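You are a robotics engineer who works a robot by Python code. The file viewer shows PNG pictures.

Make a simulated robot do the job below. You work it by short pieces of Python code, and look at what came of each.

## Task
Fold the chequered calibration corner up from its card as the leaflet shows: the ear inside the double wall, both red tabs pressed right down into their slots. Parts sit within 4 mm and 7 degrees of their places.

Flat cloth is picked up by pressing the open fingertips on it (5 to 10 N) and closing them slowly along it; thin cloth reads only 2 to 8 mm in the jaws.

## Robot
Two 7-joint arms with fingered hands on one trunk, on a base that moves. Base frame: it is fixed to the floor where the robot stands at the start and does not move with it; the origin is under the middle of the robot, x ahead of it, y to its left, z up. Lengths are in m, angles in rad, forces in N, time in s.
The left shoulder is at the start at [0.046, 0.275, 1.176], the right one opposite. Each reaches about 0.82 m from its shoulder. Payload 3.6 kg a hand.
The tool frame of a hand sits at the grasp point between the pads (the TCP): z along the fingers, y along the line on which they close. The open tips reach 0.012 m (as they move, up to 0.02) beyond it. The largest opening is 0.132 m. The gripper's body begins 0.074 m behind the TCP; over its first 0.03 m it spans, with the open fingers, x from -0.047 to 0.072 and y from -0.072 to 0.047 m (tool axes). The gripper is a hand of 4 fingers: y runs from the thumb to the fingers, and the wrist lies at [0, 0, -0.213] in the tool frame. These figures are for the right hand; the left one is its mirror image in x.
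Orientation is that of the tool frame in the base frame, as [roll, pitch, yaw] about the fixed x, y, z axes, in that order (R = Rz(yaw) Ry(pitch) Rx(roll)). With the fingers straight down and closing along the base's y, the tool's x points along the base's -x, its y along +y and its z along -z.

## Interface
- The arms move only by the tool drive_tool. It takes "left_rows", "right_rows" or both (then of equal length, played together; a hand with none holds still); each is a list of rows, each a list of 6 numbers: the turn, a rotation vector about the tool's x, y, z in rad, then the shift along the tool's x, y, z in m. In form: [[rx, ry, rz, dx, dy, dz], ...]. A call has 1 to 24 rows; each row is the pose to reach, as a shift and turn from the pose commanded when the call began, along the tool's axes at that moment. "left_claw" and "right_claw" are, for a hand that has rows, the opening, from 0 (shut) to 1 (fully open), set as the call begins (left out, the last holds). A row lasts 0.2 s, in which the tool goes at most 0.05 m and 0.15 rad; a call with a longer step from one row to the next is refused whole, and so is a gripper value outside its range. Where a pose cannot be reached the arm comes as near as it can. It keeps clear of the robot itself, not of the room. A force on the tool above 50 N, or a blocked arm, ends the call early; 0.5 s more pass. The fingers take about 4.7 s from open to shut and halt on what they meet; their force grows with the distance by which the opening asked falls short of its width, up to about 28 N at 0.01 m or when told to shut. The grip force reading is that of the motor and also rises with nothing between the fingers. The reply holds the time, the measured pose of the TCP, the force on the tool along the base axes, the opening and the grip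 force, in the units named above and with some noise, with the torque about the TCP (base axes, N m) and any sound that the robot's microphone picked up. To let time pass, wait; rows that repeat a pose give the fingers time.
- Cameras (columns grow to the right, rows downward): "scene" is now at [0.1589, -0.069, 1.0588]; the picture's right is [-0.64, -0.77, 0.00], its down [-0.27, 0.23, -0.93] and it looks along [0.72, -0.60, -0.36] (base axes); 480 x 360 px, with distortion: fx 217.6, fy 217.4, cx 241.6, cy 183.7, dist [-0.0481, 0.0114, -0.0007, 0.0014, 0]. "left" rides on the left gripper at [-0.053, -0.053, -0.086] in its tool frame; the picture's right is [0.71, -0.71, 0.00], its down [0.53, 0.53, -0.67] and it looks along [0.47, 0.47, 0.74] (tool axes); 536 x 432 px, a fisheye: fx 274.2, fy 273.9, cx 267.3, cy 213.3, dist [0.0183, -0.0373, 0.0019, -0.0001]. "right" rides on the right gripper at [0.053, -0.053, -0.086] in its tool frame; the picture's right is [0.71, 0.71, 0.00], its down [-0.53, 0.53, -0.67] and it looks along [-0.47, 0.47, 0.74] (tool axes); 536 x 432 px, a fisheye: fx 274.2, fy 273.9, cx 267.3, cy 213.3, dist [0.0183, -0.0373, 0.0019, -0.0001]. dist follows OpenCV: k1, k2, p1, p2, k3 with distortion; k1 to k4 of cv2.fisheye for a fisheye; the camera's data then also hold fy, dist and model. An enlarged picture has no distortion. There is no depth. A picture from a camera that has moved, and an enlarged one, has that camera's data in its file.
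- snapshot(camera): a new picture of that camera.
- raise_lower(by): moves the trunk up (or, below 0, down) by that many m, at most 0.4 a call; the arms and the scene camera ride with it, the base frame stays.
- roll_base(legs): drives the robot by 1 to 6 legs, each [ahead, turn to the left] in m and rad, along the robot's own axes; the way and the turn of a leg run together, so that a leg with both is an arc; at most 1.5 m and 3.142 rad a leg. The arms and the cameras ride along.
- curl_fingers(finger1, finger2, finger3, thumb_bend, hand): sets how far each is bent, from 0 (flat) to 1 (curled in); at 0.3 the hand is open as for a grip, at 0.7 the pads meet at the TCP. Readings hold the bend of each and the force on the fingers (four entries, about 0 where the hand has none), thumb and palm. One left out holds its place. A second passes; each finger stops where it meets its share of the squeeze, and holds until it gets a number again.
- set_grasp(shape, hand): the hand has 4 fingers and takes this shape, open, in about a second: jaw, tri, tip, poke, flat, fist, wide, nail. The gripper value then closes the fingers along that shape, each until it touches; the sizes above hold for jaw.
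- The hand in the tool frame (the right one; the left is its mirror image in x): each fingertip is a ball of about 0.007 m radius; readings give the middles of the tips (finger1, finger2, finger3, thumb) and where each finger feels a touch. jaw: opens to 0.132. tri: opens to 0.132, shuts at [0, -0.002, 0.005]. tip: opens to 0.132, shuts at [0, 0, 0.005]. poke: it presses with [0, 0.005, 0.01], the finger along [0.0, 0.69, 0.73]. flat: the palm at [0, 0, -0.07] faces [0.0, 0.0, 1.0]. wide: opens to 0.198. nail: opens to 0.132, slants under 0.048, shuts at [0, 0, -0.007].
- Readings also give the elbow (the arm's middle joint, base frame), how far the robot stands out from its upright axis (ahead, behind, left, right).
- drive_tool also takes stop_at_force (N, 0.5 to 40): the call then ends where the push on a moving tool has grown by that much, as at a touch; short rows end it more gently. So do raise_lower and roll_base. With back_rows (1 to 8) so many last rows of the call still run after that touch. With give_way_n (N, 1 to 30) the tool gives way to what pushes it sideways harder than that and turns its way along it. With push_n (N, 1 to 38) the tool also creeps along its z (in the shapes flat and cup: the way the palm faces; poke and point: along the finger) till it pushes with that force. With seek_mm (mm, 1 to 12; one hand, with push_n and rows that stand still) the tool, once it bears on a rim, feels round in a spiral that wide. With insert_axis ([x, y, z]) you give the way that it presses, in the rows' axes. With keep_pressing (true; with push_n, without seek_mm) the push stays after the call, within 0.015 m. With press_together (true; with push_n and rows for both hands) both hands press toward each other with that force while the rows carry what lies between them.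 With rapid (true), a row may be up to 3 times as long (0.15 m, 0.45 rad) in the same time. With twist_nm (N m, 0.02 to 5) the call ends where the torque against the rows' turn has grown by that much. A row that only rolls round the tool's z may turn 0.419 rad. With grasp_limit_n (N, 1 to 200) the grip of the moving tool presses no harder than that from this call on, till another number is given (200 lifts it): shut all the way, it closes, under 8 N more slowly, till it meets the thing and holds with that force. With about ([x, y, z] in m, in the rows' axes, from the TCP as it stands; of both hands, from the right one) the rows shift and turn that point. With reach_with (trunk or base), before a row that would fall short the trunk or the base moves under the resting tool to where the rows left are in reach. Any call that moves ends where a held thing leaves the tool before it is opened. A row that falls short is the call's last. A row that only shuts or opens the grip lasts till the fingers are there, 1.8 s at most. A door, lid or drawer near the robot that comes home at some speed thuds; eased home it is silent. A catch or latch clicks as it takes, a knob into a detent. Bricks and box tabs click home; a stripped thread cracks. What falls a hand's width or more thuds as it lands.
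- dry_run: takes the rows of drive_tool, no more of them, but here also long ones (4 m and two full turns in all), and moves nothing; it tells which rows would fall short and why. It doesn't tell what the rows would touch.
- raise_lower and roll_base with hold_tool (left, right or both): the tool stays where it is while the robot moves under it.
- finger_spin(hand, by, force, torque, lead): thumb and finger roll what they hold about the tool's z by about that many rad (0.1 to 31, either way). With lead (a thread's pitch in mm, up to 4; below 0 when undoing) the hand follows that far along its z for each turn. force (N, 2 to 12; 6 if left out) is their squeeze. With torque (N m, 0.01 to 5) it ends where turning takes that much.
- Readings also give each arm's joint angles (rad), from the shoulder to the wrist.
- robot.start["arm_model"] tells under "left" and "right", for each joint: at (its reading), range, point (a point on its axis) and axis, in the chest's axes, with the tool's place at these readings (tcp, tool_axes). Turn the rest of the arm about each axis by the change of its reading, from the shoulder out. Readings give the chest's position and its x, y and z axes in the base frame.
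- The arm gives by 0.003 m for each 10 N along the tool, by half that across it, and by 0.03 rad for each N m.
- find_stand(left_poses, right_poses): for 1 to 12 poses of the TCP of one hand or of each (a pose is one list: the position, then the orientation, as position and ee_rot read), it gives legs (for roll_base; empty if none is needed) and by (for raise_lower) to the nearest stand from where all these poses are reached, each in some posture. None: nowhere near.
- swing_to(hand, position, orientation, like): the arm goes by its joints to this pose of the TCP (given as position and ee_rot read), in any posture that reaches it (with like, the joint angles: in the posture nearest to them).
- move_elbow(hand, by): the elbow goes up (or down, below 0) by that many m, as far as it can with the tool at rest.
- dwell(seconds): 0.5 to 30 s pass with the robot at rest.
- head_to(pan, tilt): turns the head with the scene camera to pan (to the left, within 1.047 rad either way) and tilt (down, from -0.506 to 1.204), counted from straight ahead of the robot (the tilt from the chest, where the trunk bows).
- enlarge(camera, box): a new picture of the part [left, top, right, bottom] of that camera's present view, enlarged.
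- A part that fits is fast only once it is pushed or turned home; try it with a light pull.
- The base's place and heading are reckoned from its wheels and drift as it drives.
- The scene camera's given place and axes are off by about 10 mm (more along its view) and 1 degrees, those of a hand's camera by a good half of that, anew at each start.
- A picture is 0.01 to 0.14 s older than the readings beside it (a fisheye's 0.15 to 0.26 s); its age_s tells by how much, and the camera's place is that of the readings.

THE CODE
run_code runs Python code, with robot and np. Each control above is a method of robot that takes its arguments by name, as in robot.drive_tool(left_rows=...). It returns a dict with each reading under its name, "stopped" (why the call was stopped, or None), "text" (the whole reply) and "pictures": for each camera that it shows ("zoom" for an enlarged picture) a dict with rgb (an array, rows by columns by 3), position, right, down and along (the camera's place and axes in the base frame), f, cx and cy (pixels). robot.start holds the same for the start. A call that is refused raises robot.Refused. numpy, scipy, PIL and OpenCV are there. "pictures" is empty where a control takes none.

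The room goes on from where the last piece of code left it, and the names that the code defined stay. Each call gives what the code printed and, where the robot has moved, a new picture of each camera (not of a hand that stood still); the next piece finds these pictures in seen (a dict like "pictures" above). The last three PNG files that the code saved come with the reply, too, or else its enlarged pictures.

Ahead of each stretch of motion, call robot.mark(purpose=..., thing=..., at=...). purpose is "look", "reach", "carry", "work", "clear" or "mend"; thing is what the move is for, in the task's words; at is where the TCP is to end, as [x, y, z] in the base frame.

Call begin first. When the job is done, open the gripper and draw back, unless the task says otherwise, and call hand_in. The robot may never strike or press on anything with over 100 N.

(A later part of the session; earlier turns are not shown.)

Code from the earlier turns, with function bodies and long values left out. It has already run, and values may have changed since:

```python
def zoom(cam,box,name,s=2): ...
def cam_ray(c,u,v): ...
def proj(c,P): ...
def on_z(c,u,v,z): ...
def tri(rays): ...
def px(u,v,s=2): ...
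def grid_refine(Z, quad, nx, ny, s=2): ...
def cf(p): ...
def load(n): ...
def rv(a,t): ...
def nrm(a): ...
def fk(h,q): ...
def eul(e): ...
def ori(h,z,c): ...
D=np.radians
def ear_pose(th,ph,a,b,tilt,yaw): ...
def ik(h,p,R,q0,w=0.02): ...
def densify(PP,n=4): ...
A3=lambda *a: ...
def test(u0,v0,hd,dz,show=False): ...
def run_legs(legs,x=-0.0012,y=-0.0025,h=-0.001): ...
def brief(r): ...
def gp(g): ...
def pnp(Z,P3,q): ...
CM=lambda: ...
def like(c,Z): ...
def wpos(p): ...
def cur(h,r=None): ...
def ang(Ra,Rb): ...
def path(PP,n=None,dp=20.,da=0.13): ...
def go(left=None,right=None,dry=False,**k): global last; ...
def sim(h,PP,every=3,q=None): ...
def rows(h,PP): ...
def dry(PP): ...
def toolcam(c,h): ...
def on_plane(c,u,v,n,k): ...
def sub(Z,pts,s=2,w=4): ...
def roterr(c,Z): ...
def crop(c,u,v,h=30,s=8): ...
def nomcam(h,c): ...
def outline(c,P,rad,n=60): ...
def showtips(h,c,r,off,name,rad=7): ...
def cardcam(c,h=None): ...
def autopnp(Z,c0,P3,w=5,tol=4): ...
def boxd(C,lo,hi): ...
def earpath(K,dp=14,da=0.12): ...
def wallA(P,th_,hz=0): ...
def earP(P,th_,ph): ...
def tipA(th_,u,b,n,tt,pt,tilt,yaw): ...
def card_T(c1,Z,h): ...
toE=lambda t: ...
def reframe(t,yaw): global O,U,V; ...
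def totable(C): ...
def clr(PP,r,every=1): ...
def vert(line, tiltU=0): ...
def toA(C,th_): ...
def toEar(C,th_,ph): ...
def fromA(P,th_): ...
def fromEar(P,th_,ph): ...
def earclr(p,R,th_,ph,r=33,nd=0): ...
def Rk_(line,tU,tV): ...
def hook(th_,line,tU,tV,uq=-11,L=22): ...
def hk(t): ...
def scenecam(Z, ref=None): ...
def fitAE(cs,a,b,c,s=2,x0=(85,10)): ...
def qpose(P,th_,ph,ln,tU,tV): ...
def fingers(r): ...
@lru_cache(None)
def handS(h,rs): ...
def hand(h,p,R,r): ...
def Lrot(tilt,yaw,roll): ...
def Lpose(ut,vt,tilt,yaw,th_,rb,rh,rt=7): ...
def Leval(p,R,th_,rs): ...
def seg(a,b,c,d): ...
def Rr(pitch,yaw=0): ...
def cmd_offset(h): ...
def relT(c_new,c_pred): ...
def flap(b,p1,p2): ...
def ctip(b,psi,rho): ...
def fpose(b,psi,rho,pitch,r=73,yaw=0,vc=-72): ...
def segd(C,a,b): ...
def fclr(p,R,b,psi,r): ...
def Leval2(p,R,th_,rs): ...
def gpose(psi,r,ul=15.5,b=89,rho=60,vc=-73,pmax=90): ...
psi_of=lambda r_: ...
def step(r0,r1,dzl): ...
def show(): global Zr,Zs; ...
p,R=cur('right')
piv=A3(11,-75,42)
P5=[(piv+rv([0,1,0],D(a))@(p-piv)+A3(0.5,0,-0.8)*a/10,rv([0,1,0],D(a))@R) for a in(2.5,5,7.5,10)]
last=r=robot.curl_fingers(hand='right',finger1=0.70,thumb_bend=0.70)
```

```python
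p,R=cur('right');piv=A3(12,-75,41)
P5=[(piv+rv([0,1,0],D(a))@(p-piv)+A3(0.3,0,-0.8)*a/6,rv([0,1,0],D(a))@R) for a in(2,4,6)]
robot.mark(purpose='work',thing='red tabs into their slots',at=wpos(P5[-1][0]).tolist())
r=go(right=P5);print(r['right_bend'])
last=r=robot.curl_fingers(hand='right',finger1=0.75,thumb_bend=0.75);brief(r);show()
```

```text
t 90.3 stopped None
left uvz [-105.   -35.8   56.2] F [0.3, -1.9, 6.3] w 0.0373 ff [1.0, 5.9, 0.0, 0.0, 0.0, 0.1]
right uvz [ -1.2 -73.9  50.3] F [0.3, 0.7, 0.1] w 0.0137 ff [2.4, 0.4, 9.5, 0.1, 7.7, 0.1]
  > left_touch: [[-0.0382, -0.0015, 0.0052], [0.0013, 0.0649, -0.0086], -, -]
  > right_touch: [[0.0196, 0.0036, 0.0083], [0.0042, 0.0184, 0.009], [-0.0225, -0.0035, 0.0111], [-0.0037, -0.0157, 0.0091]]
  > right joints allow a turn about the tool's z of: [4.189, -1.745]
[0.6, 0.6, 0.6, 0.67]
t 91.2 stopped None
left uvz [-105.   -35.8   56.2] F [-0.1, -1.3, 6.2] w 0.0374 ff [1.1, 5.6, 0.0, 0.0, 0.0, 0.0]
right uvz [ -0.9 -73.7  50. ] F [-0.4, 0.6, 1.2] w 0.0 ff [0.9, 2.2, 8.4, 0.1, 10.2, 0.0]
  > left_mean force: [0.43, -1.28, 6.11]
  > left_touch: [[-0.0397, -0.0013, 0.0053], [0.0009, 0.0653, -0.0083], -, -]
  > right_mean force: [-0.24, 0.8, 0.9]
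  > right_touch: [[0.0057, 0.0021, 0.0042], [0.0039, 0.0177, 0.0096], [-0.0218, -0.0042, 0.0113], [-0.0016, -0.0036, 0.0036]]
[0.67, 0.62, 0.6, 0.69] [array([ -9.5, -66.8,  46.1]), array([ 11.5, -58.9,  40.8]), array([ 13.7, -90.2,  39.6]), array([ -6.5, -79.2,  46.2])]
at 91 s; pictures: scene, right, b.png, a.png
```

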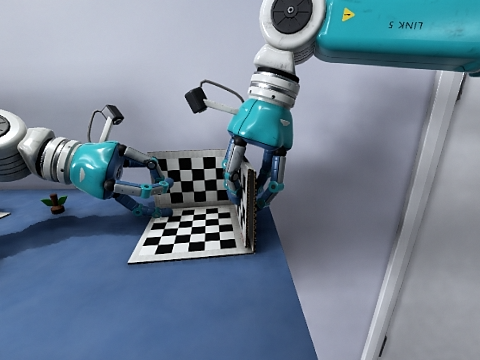

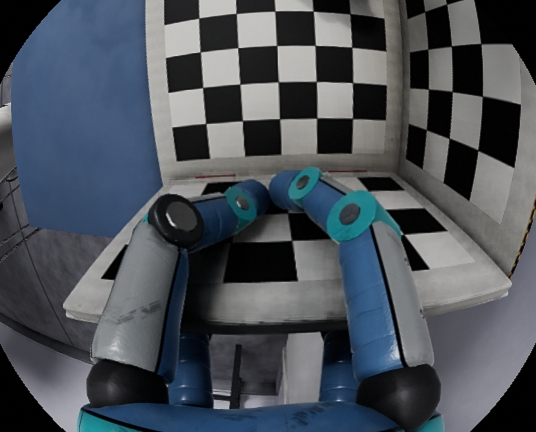

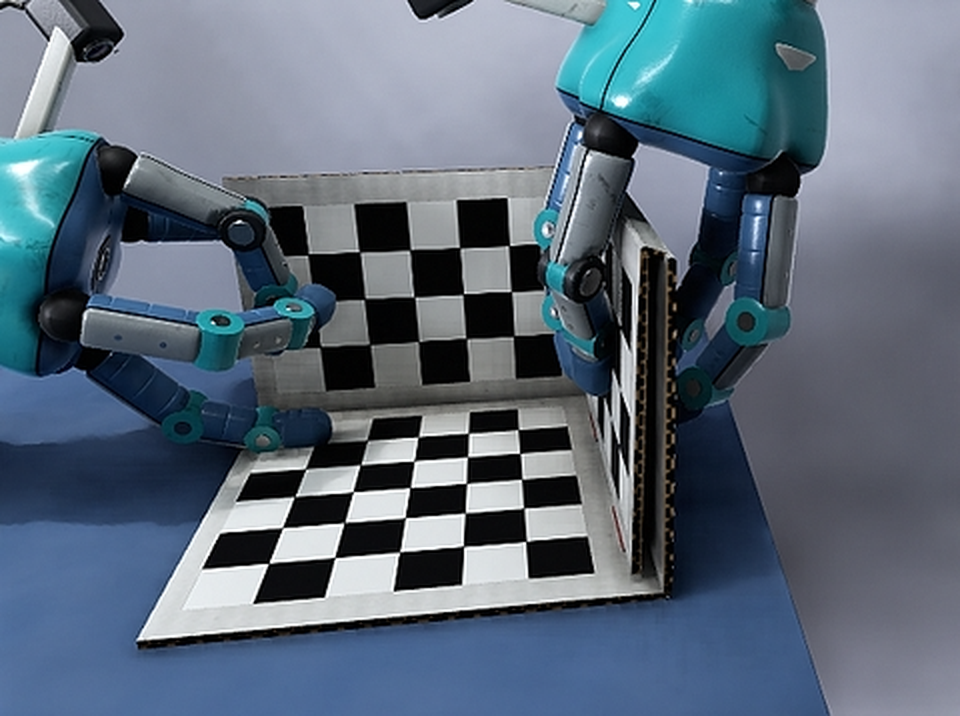

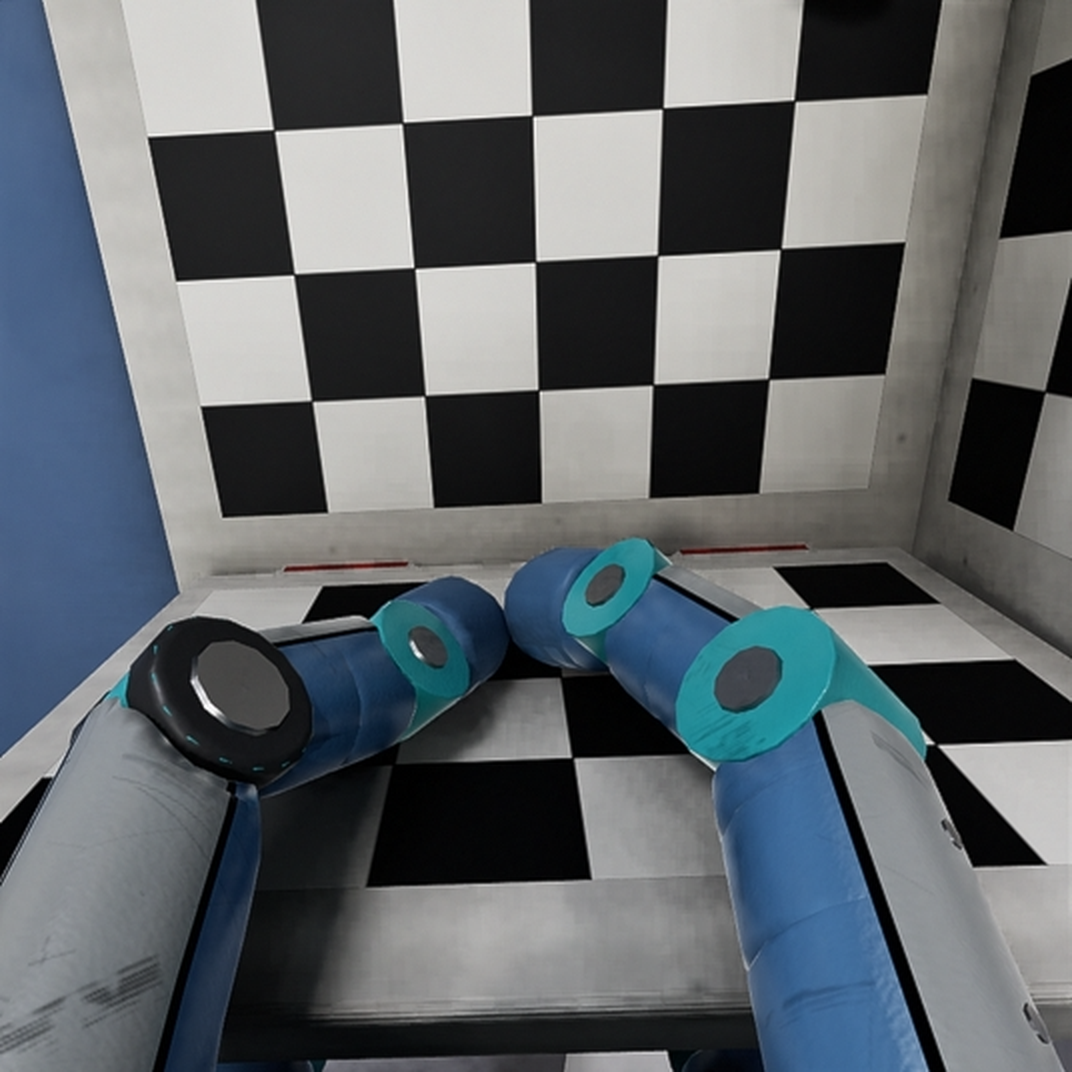

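```python
Zq=zoom('scene',[215,205,280,260],'a.png');Zq2=zoom('scene',[222,145,282,190],'b.png')
Zl=zoom('left',[225,100,355,225],'c.png')
```

```text
at 91 s; pictures: a.png, b.png, c.png
```

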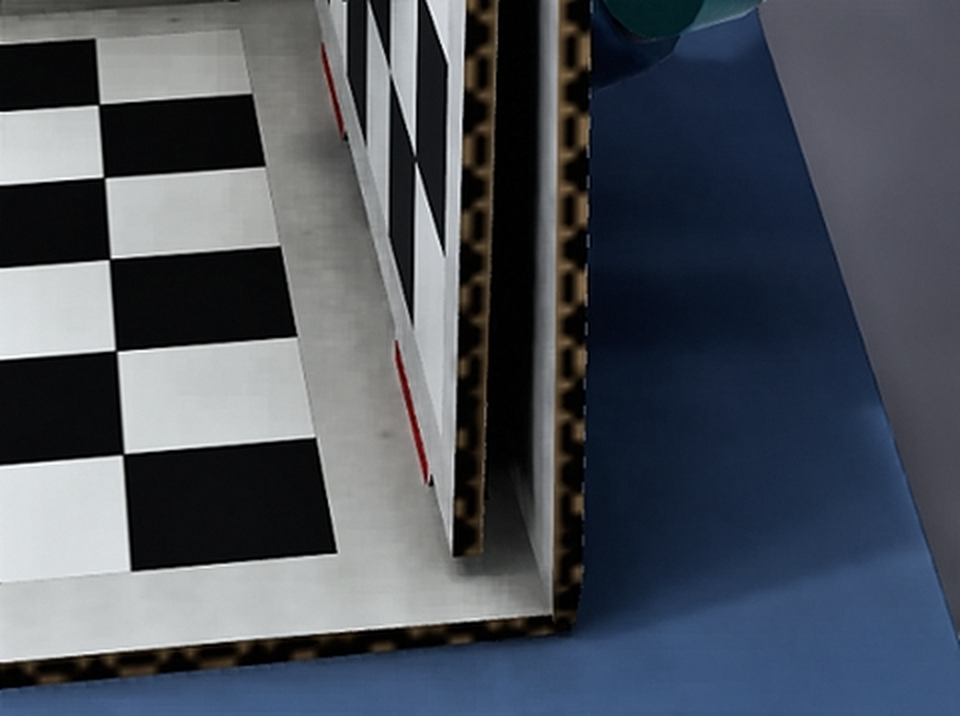

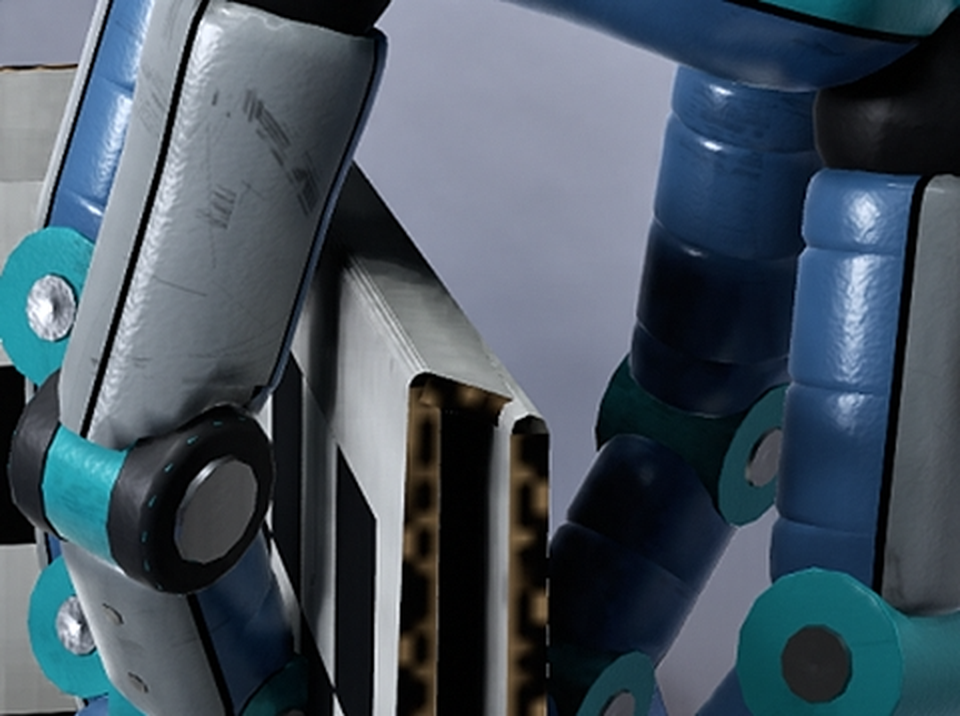

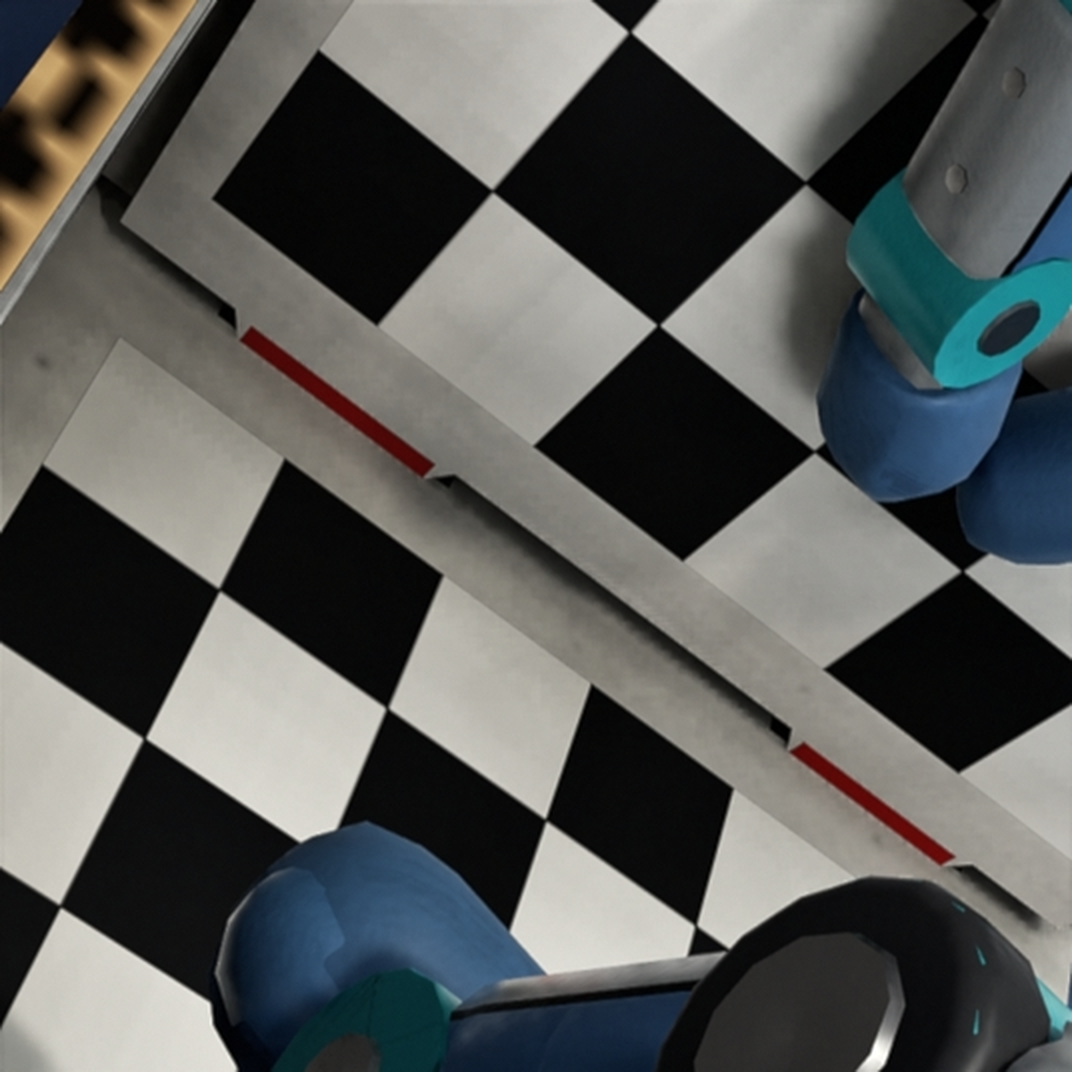

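```python
last=r=robot.curl_fingers(hand='right',finger2=0.66,finger3=0.66);brief(r);print(r['right_bend'])
p,R=cur('right');print([(p+R@np.array(t)*1000).round(1) for t in last['right_fingertips']])
def tabs():
    global Zq,Zq2,Zl
    Zq=zoom('scene',[215,205,280,260],'a.png');Zq2=zoom('scene',[110,110,310,280],'b.png');Zl=zoom('left',[225,100,355,225],'c.png')
tabs()
```

```text
t 92.1 stopped None
left uvz [-105.1  -35.8   56.2] F [1.1, -0.4, 6.1] w 0.0378 ff [1.1, 5.8, 0.0, 0.1, 0.1, 0.1]
right uvz [  0.6 -73.6  51.2] F [0.1, -0.8, 4.0] w 0.0 ff [4.6, 5.7, 9.2, 0.1, 11.0, 0.0]
  > left_mean force: [0.7, -0.8, 5.55]
  > left_touch: [[-0.0389, -0.0012, 0.0054], [0.0007, 0.0661, -0.008], -, -]
  > right_mean force: [-1.28, -0.5, 2.95]
  > right_touch: [[0.0053, 0.0015, 0.0058], [0.0046, 0.0173, 0.0108], [-0.0192, -0.0039, 0.0126], [-0.002, -0.004, 0.004]]
[0.68, 0.61, 0.59, 0.7]
[array([ -7.9, -67. ,  47. ]), array([ 11.9, -58.8,  40.8]), array([ 13.3, -89.5,  39.2]), array([ -5. , -79. ,  47.3])]
at 92 s; pictures: scene, a.png, b.png, c.png
```

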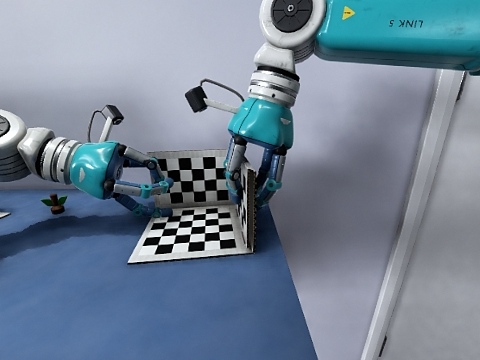

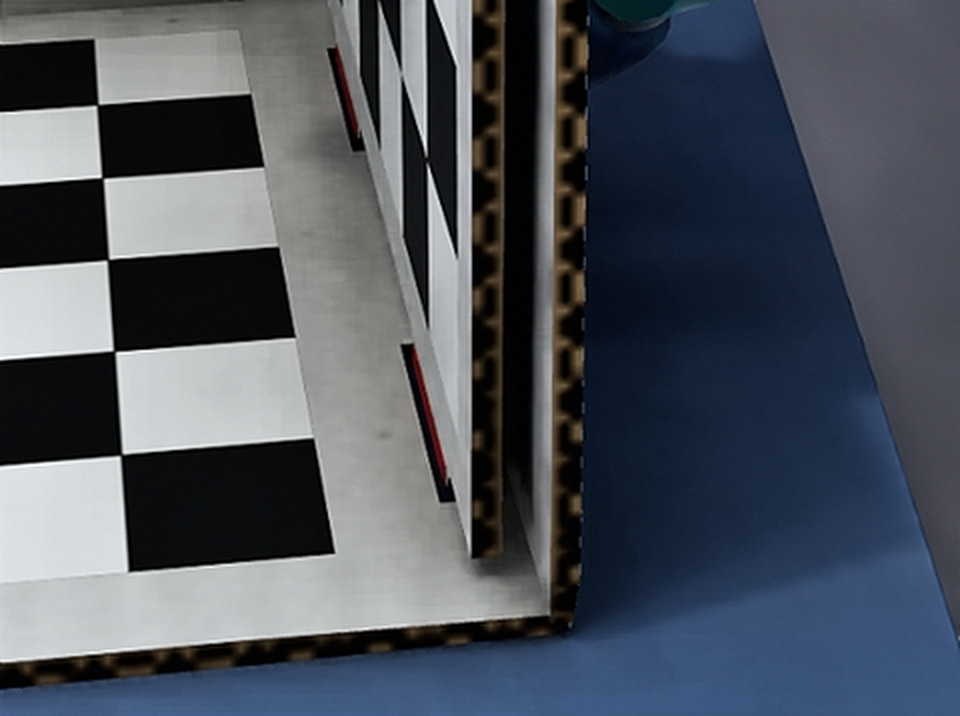

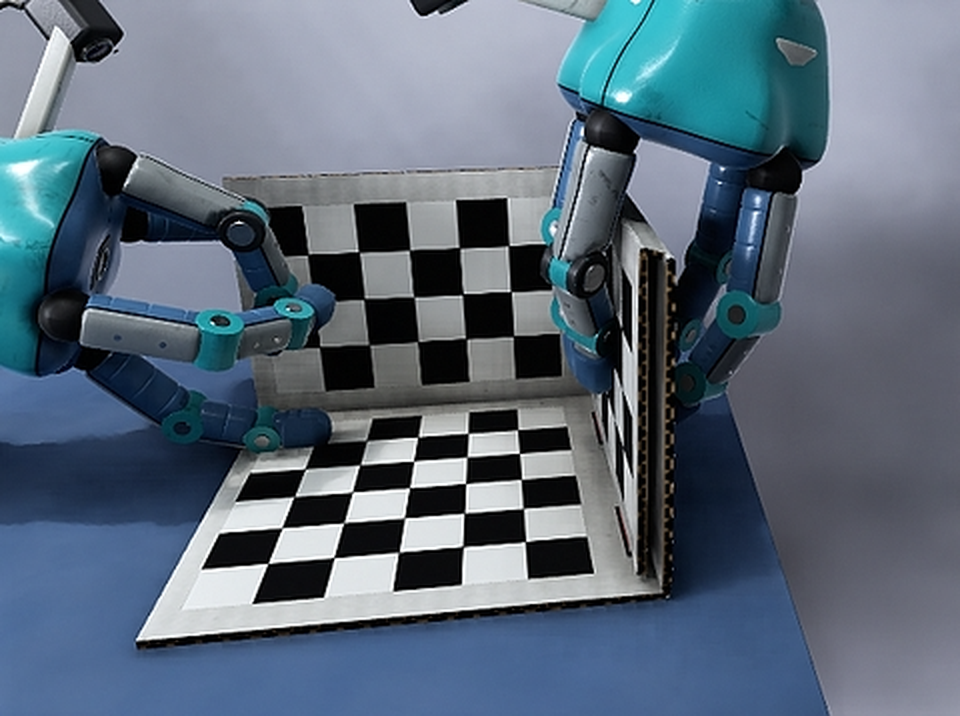

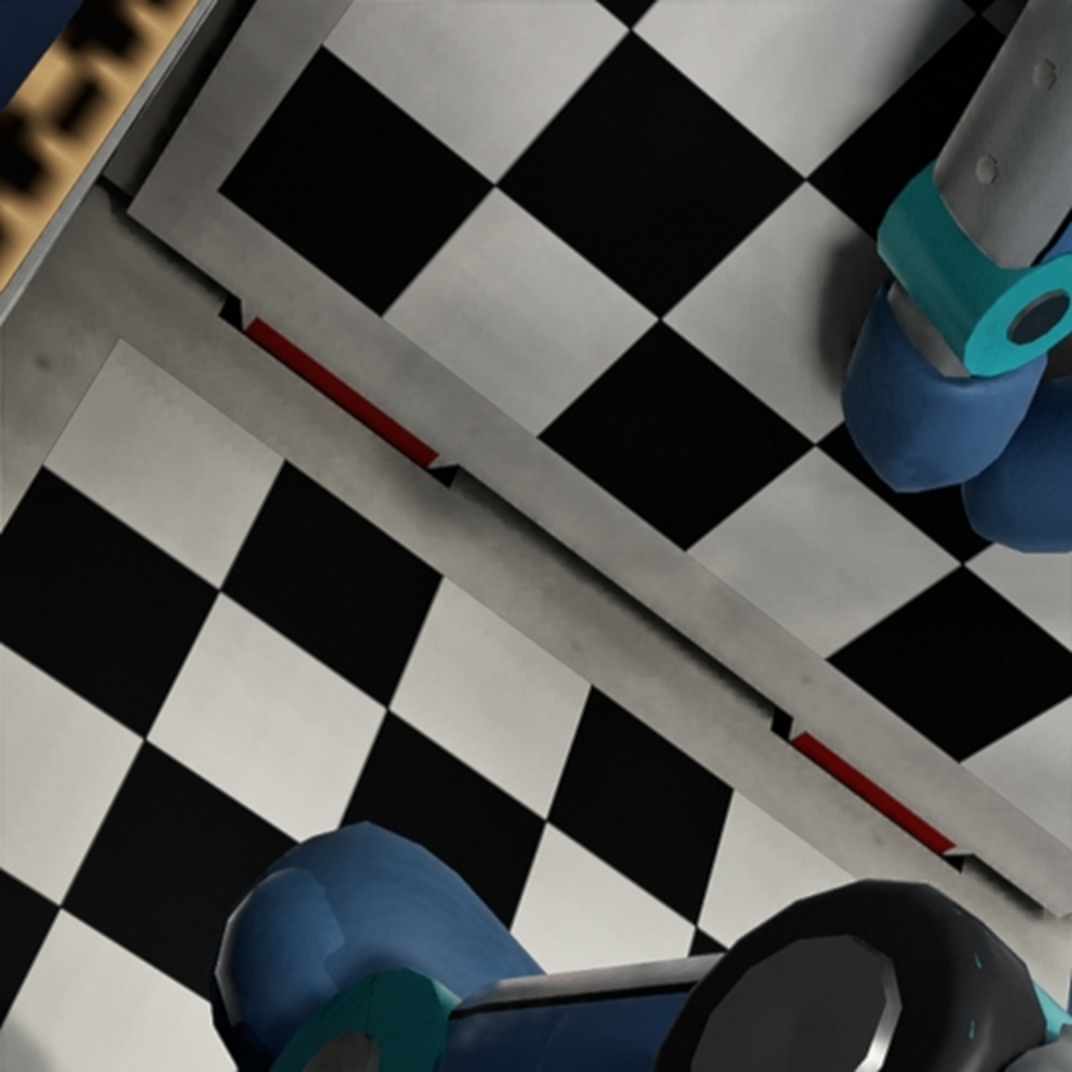

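```python
p,R=cur('right');piv=A3(8,-75,41)
P6=[(piv+rv([0,1,0],D(-a))@(p-piv)+A3(0,0,-3.5)*a/17,rv([0,1,0],D(-a))@R) for a in np.linspace(0,17,8)[1:]]
robot.mark(purpose='work',thing='red tabs into their slots',at=wpos(P6[-1][0]).tolist())
r=go(right=P6);p,R=cur('right');print([(p+R@np.array(t)*1000).round(1) for t in last['right_fingertips']]);tabs()
```

```text
t 93.9 stopped None
left uvz [-105.1  -36.    56.3] F [1.7, -0.4, 5.8] w 0.0376 ff [1.0, 5.4, 0.0, 0.1, 0.1, 0.0]
right uvz [ -2.3 -74.7  49. ] F [-2.8, -0.9, 7.5] w 0.0 ff [0.0, 4.0, 6.0, 0.0, 9.4, 0.1]
  > left_touch: [[-0.0393, -0.0013, 0.0048], [0.0012, 0.0651, -0.0076], -, -]
  > right_touch: [-, [0.003, 0.0159, 0.0069], [-0.0188, -0.0033, 0.0104], [-0.0012, -0.0031, 0.0051]]
  > right joints allow a turn about the tool's z of: [4.189, -1.745]
  > heard: click, click
[array([ -7.9, -68.4,  42.5]), array([ 11.4, -61.9,  42.2]), array([ 12.2, -89.5,  39.4]), array([ -7.2, -78.9,  45. ])]
at 94 s; pictures: scene, right, a.png, b.png, c.png
```

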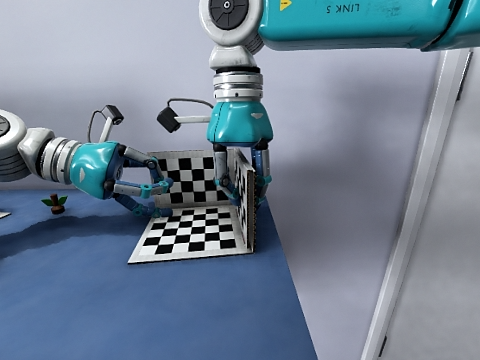

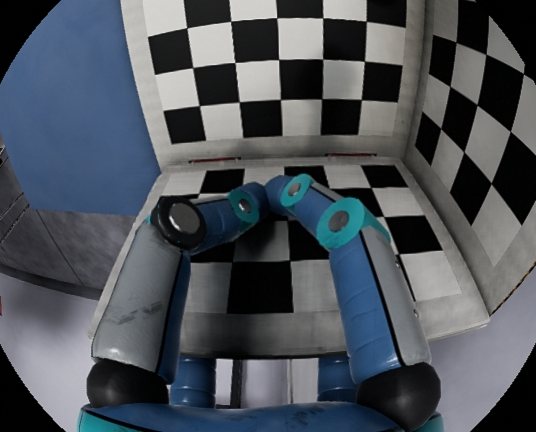

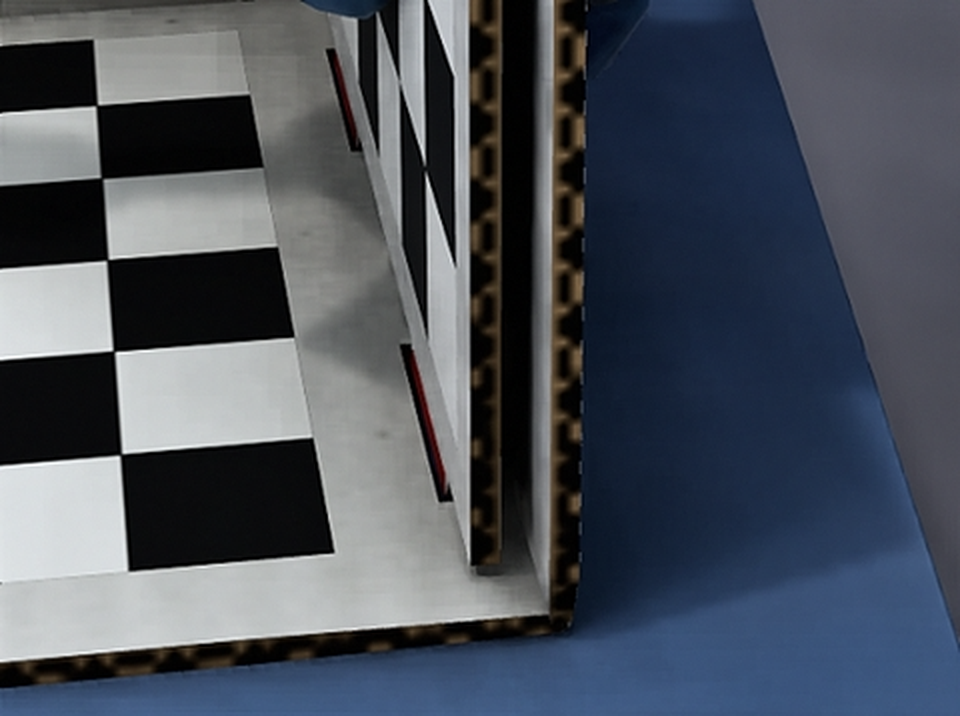

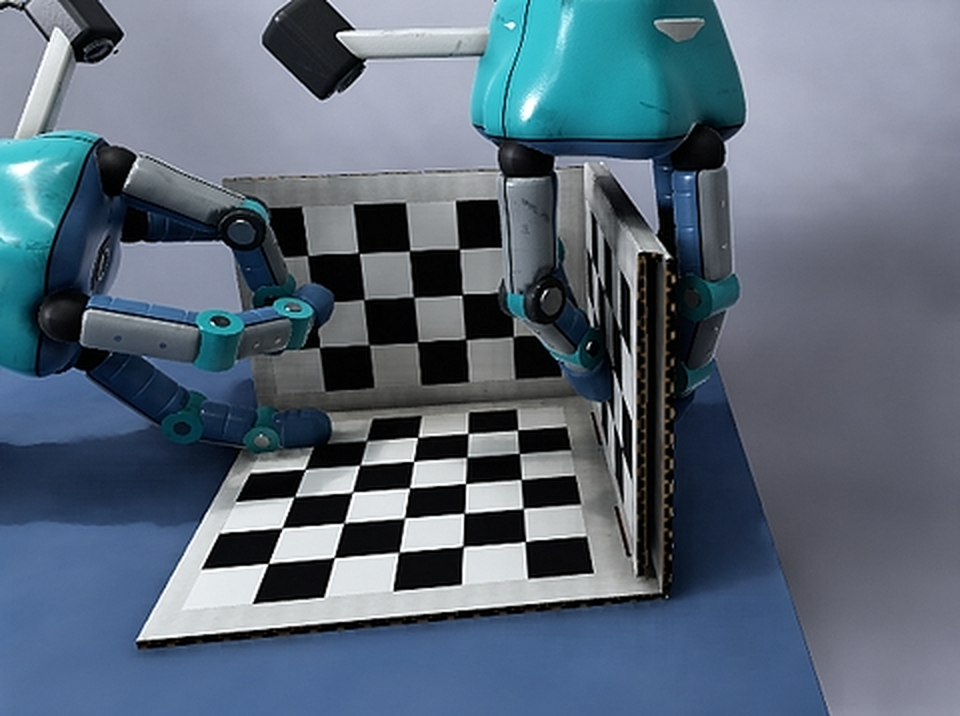

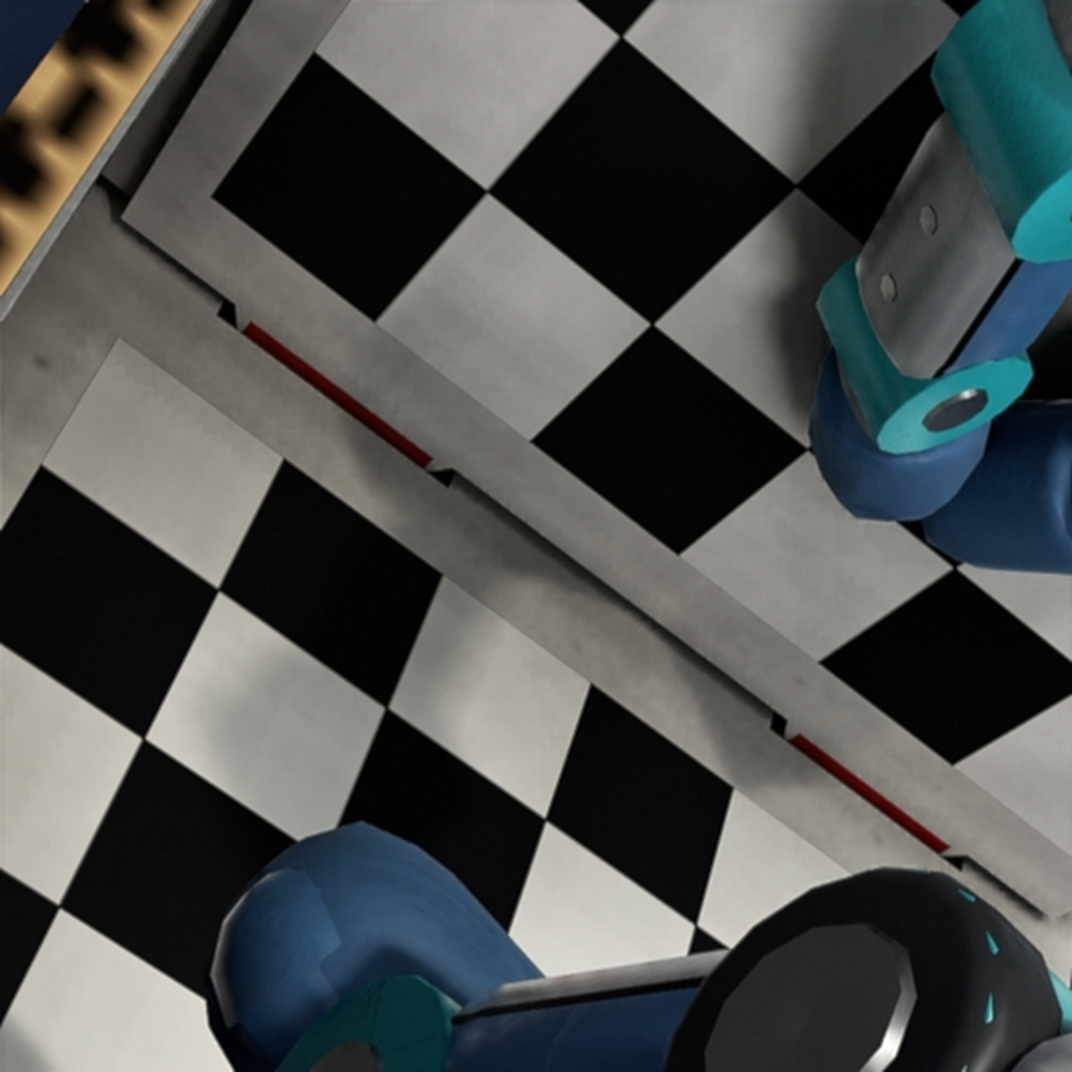

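```python
p,R=cur('right');Rv=Rr(90,3)
P7=path([(p,R),(A3(2,-73,47.5),Rv)],n=4)+path([(A3(2,-73,47.5),Rv),(A3(2,-71,40),Rv)],n=3)
o=cmd_offset('right');print(o)
P7=[(q_-o*min(1,(i+1)/3),R_) for i,(q_,R_) in enumerate(P7)]
robot.mark(purpose='work',thing='red tabs right down into their slots',at=wpos([2,-71,33]).tolist())
r=go(right=P7,right_claw=0.27);p,R=cur('right');print([(p+R@np.array(t)*1000).round(1) for t in last['right_fingertips']]);tabs()
```

```text
[-1.1898  0.7313 -4.726 ]
t 95.7 stopped None
left uvz [-105.1  -35.8   56.3] F [0.5, 0.0, 6.6] w 0.0378 ff [0.7, 5.8, 0.0, 0.0, 0.1, 0.0]
right uvz [  3.2 -70.   39.3] F [-0.5, 0.3, -0.4] w 0.0352 ff [0.1, 0.0, 0.0, 0.0, 0.0, 0.0]
  > left_touch: [[-0.0383, -0.0013, 0.0054], [0.0009, 0.0648, -0.0078], -, -]
  > right joints allow a turn about the tool's z of: [4.189, -1.745]
[array([-14.8, -53.5,  34. ]), array([ 19.8, -51.1,  33.5]), array([ 21.4, -86.4,  33.1]), array([-13.2, -88.6,  33.2])]
at 96 s; pictures: scene, right, a.png, b.png, c.png
```

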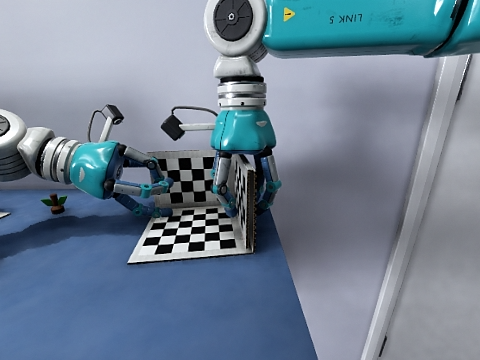

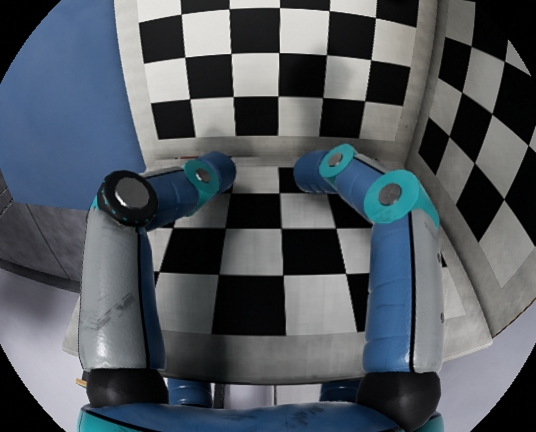

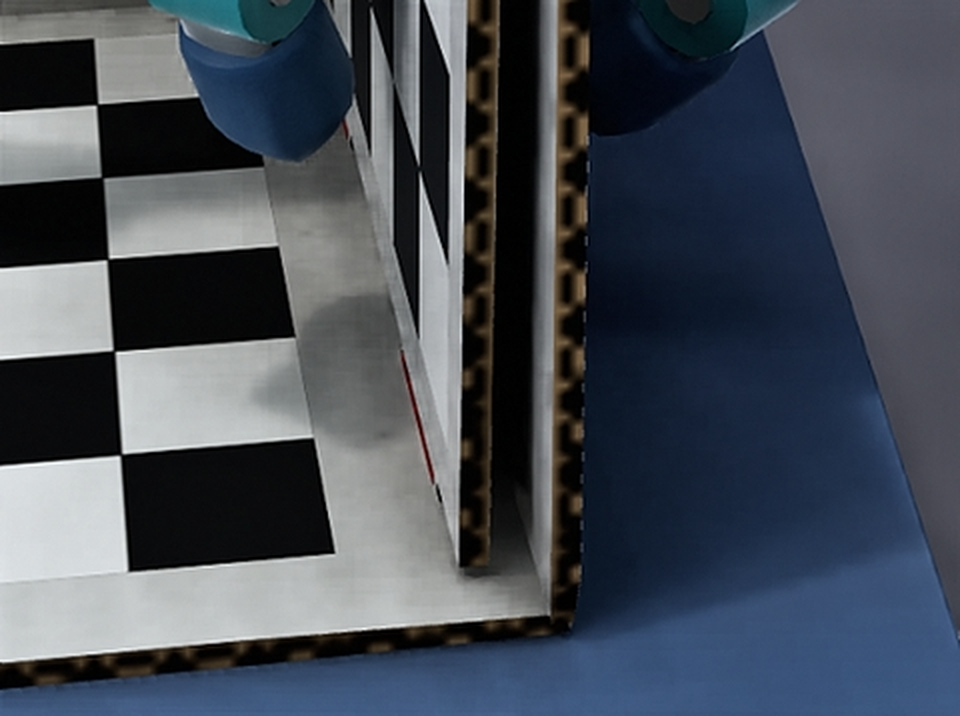

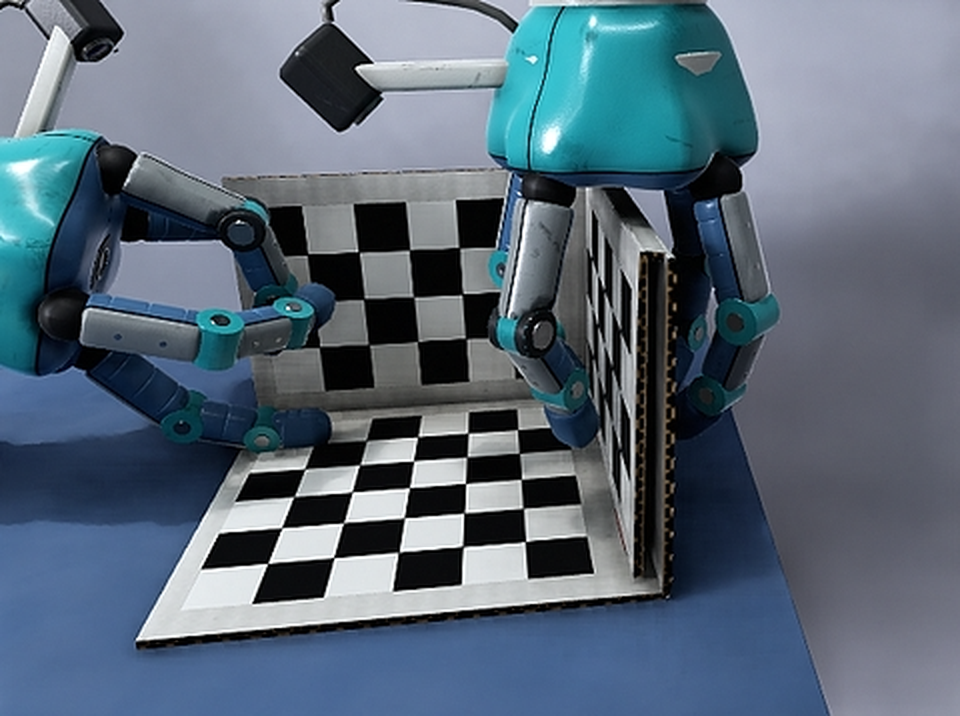

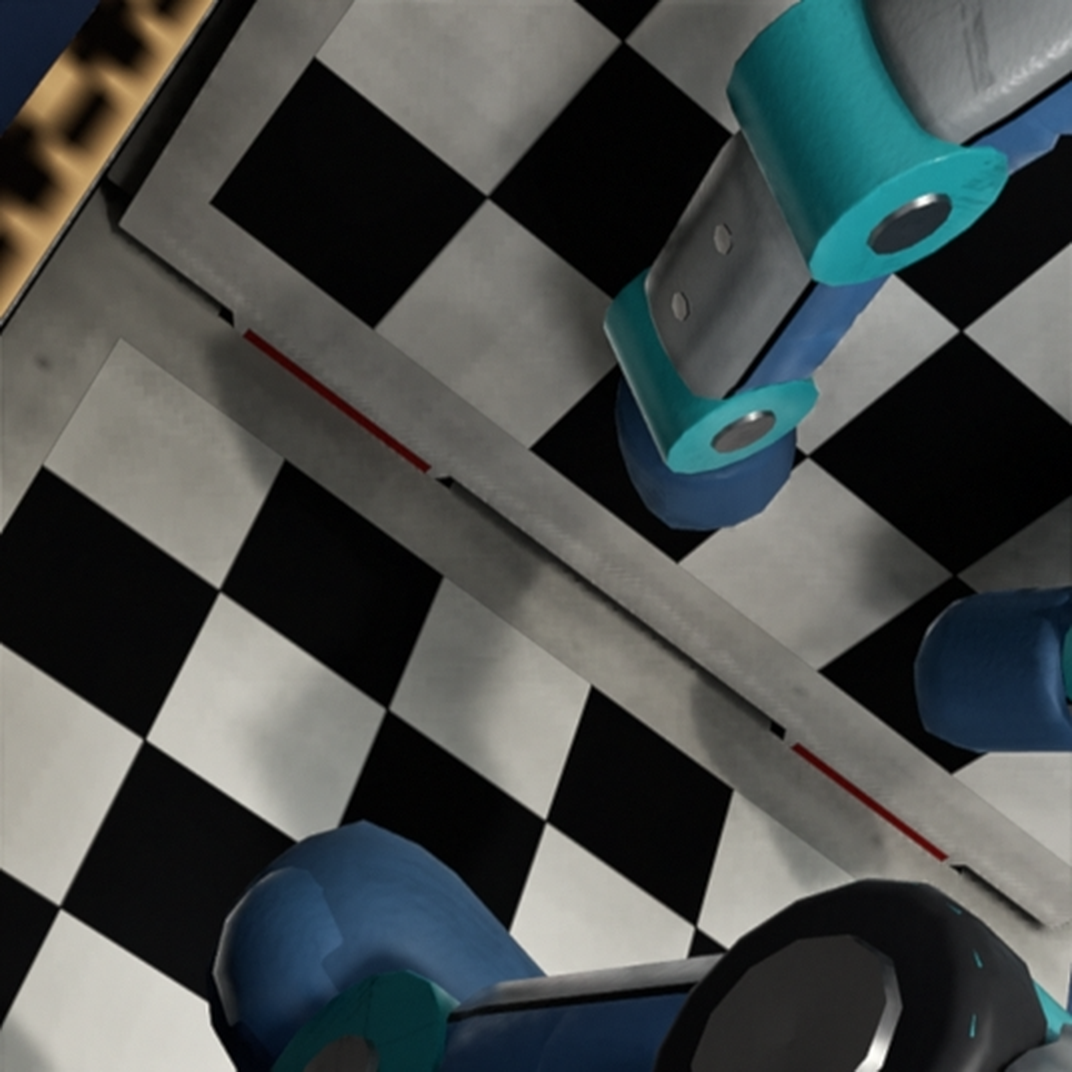

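```python
robot.mark(purpose='work',thing='red tabs right down into their slots',at=wpos([3,-70,33]).tolist())
last=r=robot.drive_tool(right_rows=[[0,0,0,0,0,0.002],[0,0,0,0,0,0.004]]+[[0,0,0,0,0,0.005]]*5,push_n=18);brief(r);tabs()
```

```text
t 97.3 stopped None
left uvz [-105.1  -36.1   56.4] F [1.6, -0.8, 5.7] w 0.0374 ff [1.2, 5.4, 0.0, 0.0, 0.1, 0.0]
right uvz [  1.2 -70.1  26.9] F [-0.4, -0.5, 18.9] w 0.0352 ff [0.0, 0.1, 0.0, 0.0, 0.1, 17.8]
  > left_mean force: [1.54, -0.75, 5.43]
  > left_touch: [[-0.0385, -0.0017, 0.0052], [0.0012, 0.0648, -0.0086], -, -]
  > right_mean force: [-0.3, 0.07, 17.54]
  > right joints allow a turn about the tool's z of: [4.189, -1.745]
at 97 s; pictures: scene, right, a.png, b.png, c.png
```

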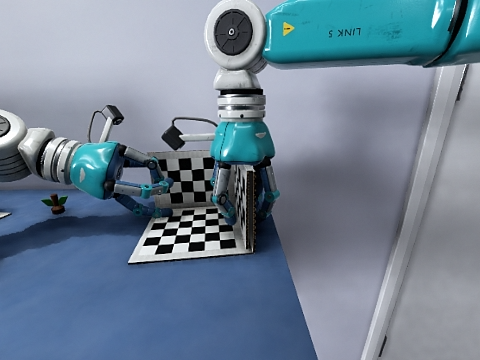

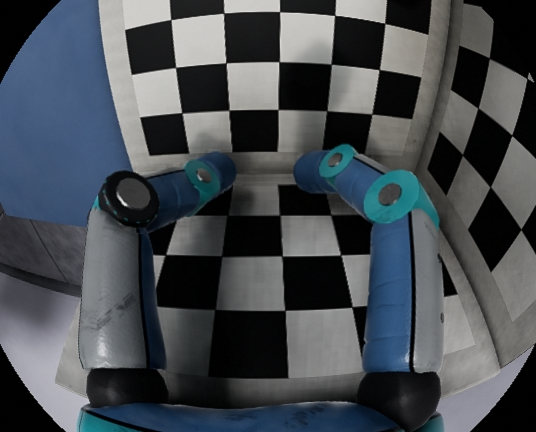

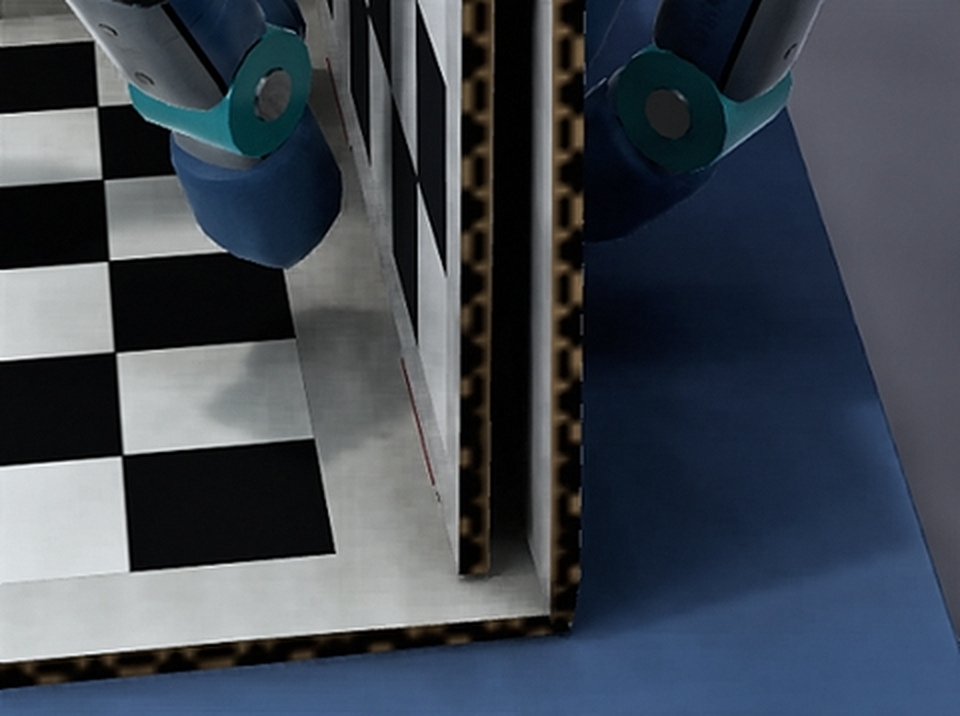

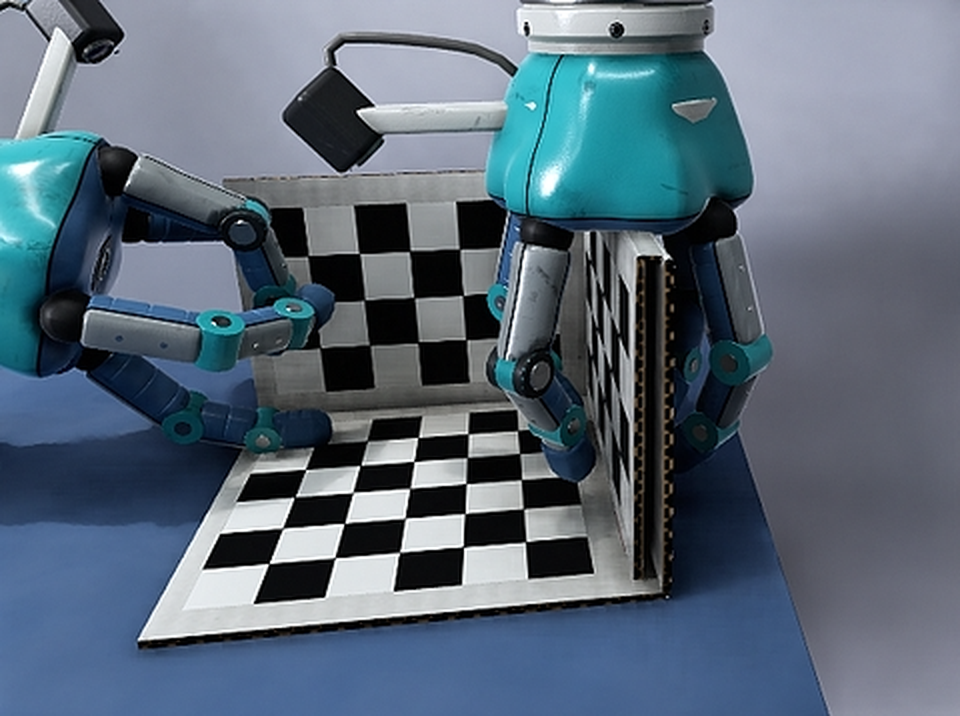

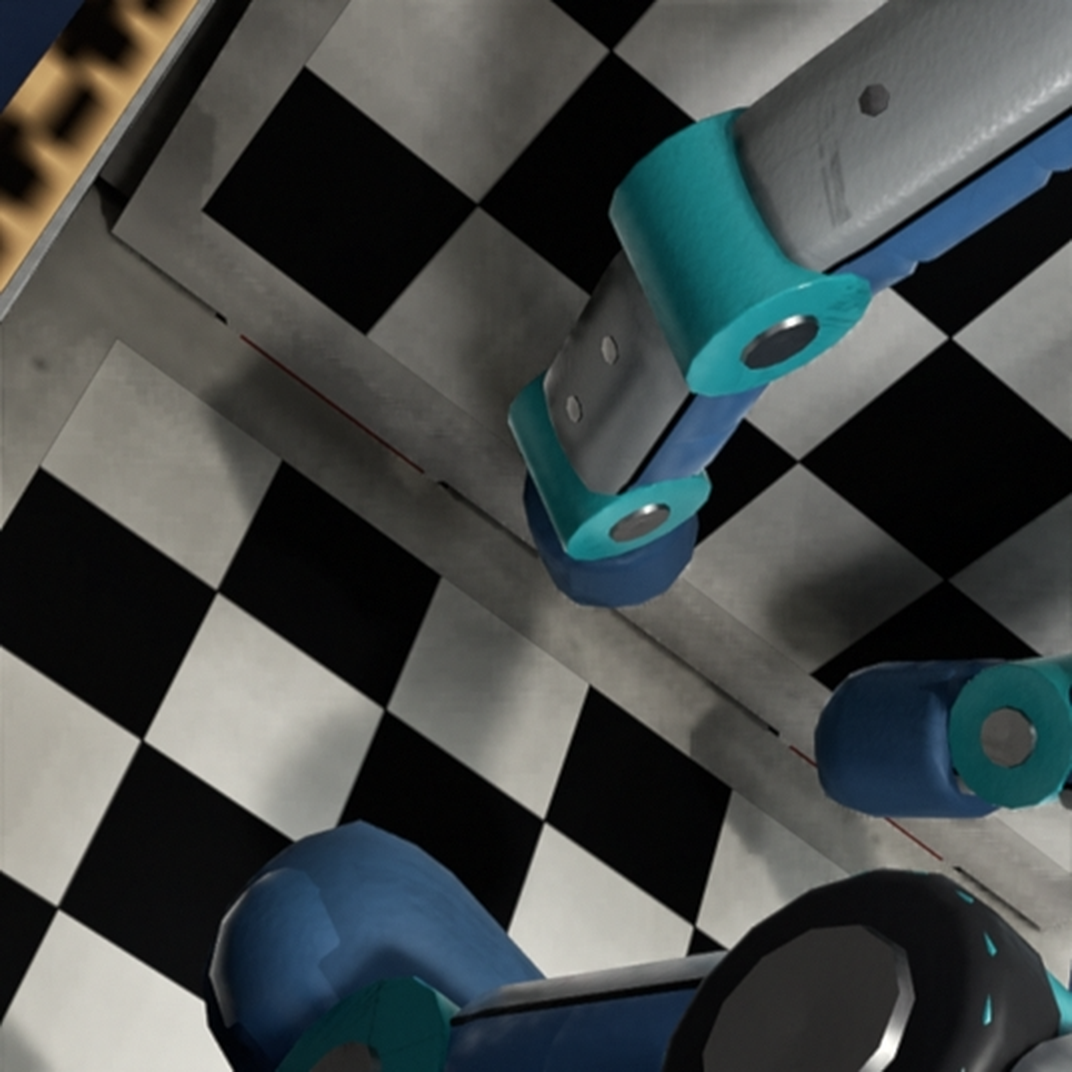

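```python
o=cmd_offset('right');print(o);p,R=cur('right')
robot.mark(purpose='clear',thing='double wall',at=wpos([3,-70,135]).tolist())
r=go(right=[(A3(2.5,-70,z)-o*f_,R) for z,f_ in((28,.6),(33,1),(42,1))],right_claw=0.36);tabs()
```

```text
[ 0.8401 -0.8886 -9.251 ]
t 98.4 stopped None
left uvz [-105.1  -35.8   56.3] F [-0.6, -0.5, 5.2] w 0.0374 ff [0.7, 5.8, 0.0, 0.0, 0.0, 0.0]
right uvz [  3. -72.  43.] F [0.7, 0.4, 0.0] w 0.0466 ff [0.1, 0.0, 0.0, 0.1, 0.0, 0.1]
  > left_touch: [[-0.0387, -0.0013, 0.0049], [0.0015, 0.0645, -0.0075], -, -]
  > right joints allow a turn about the tool's z of: [4.189, -1.745]
at 98 s; pictures: scene, right, a.png, b.png, c.png
```

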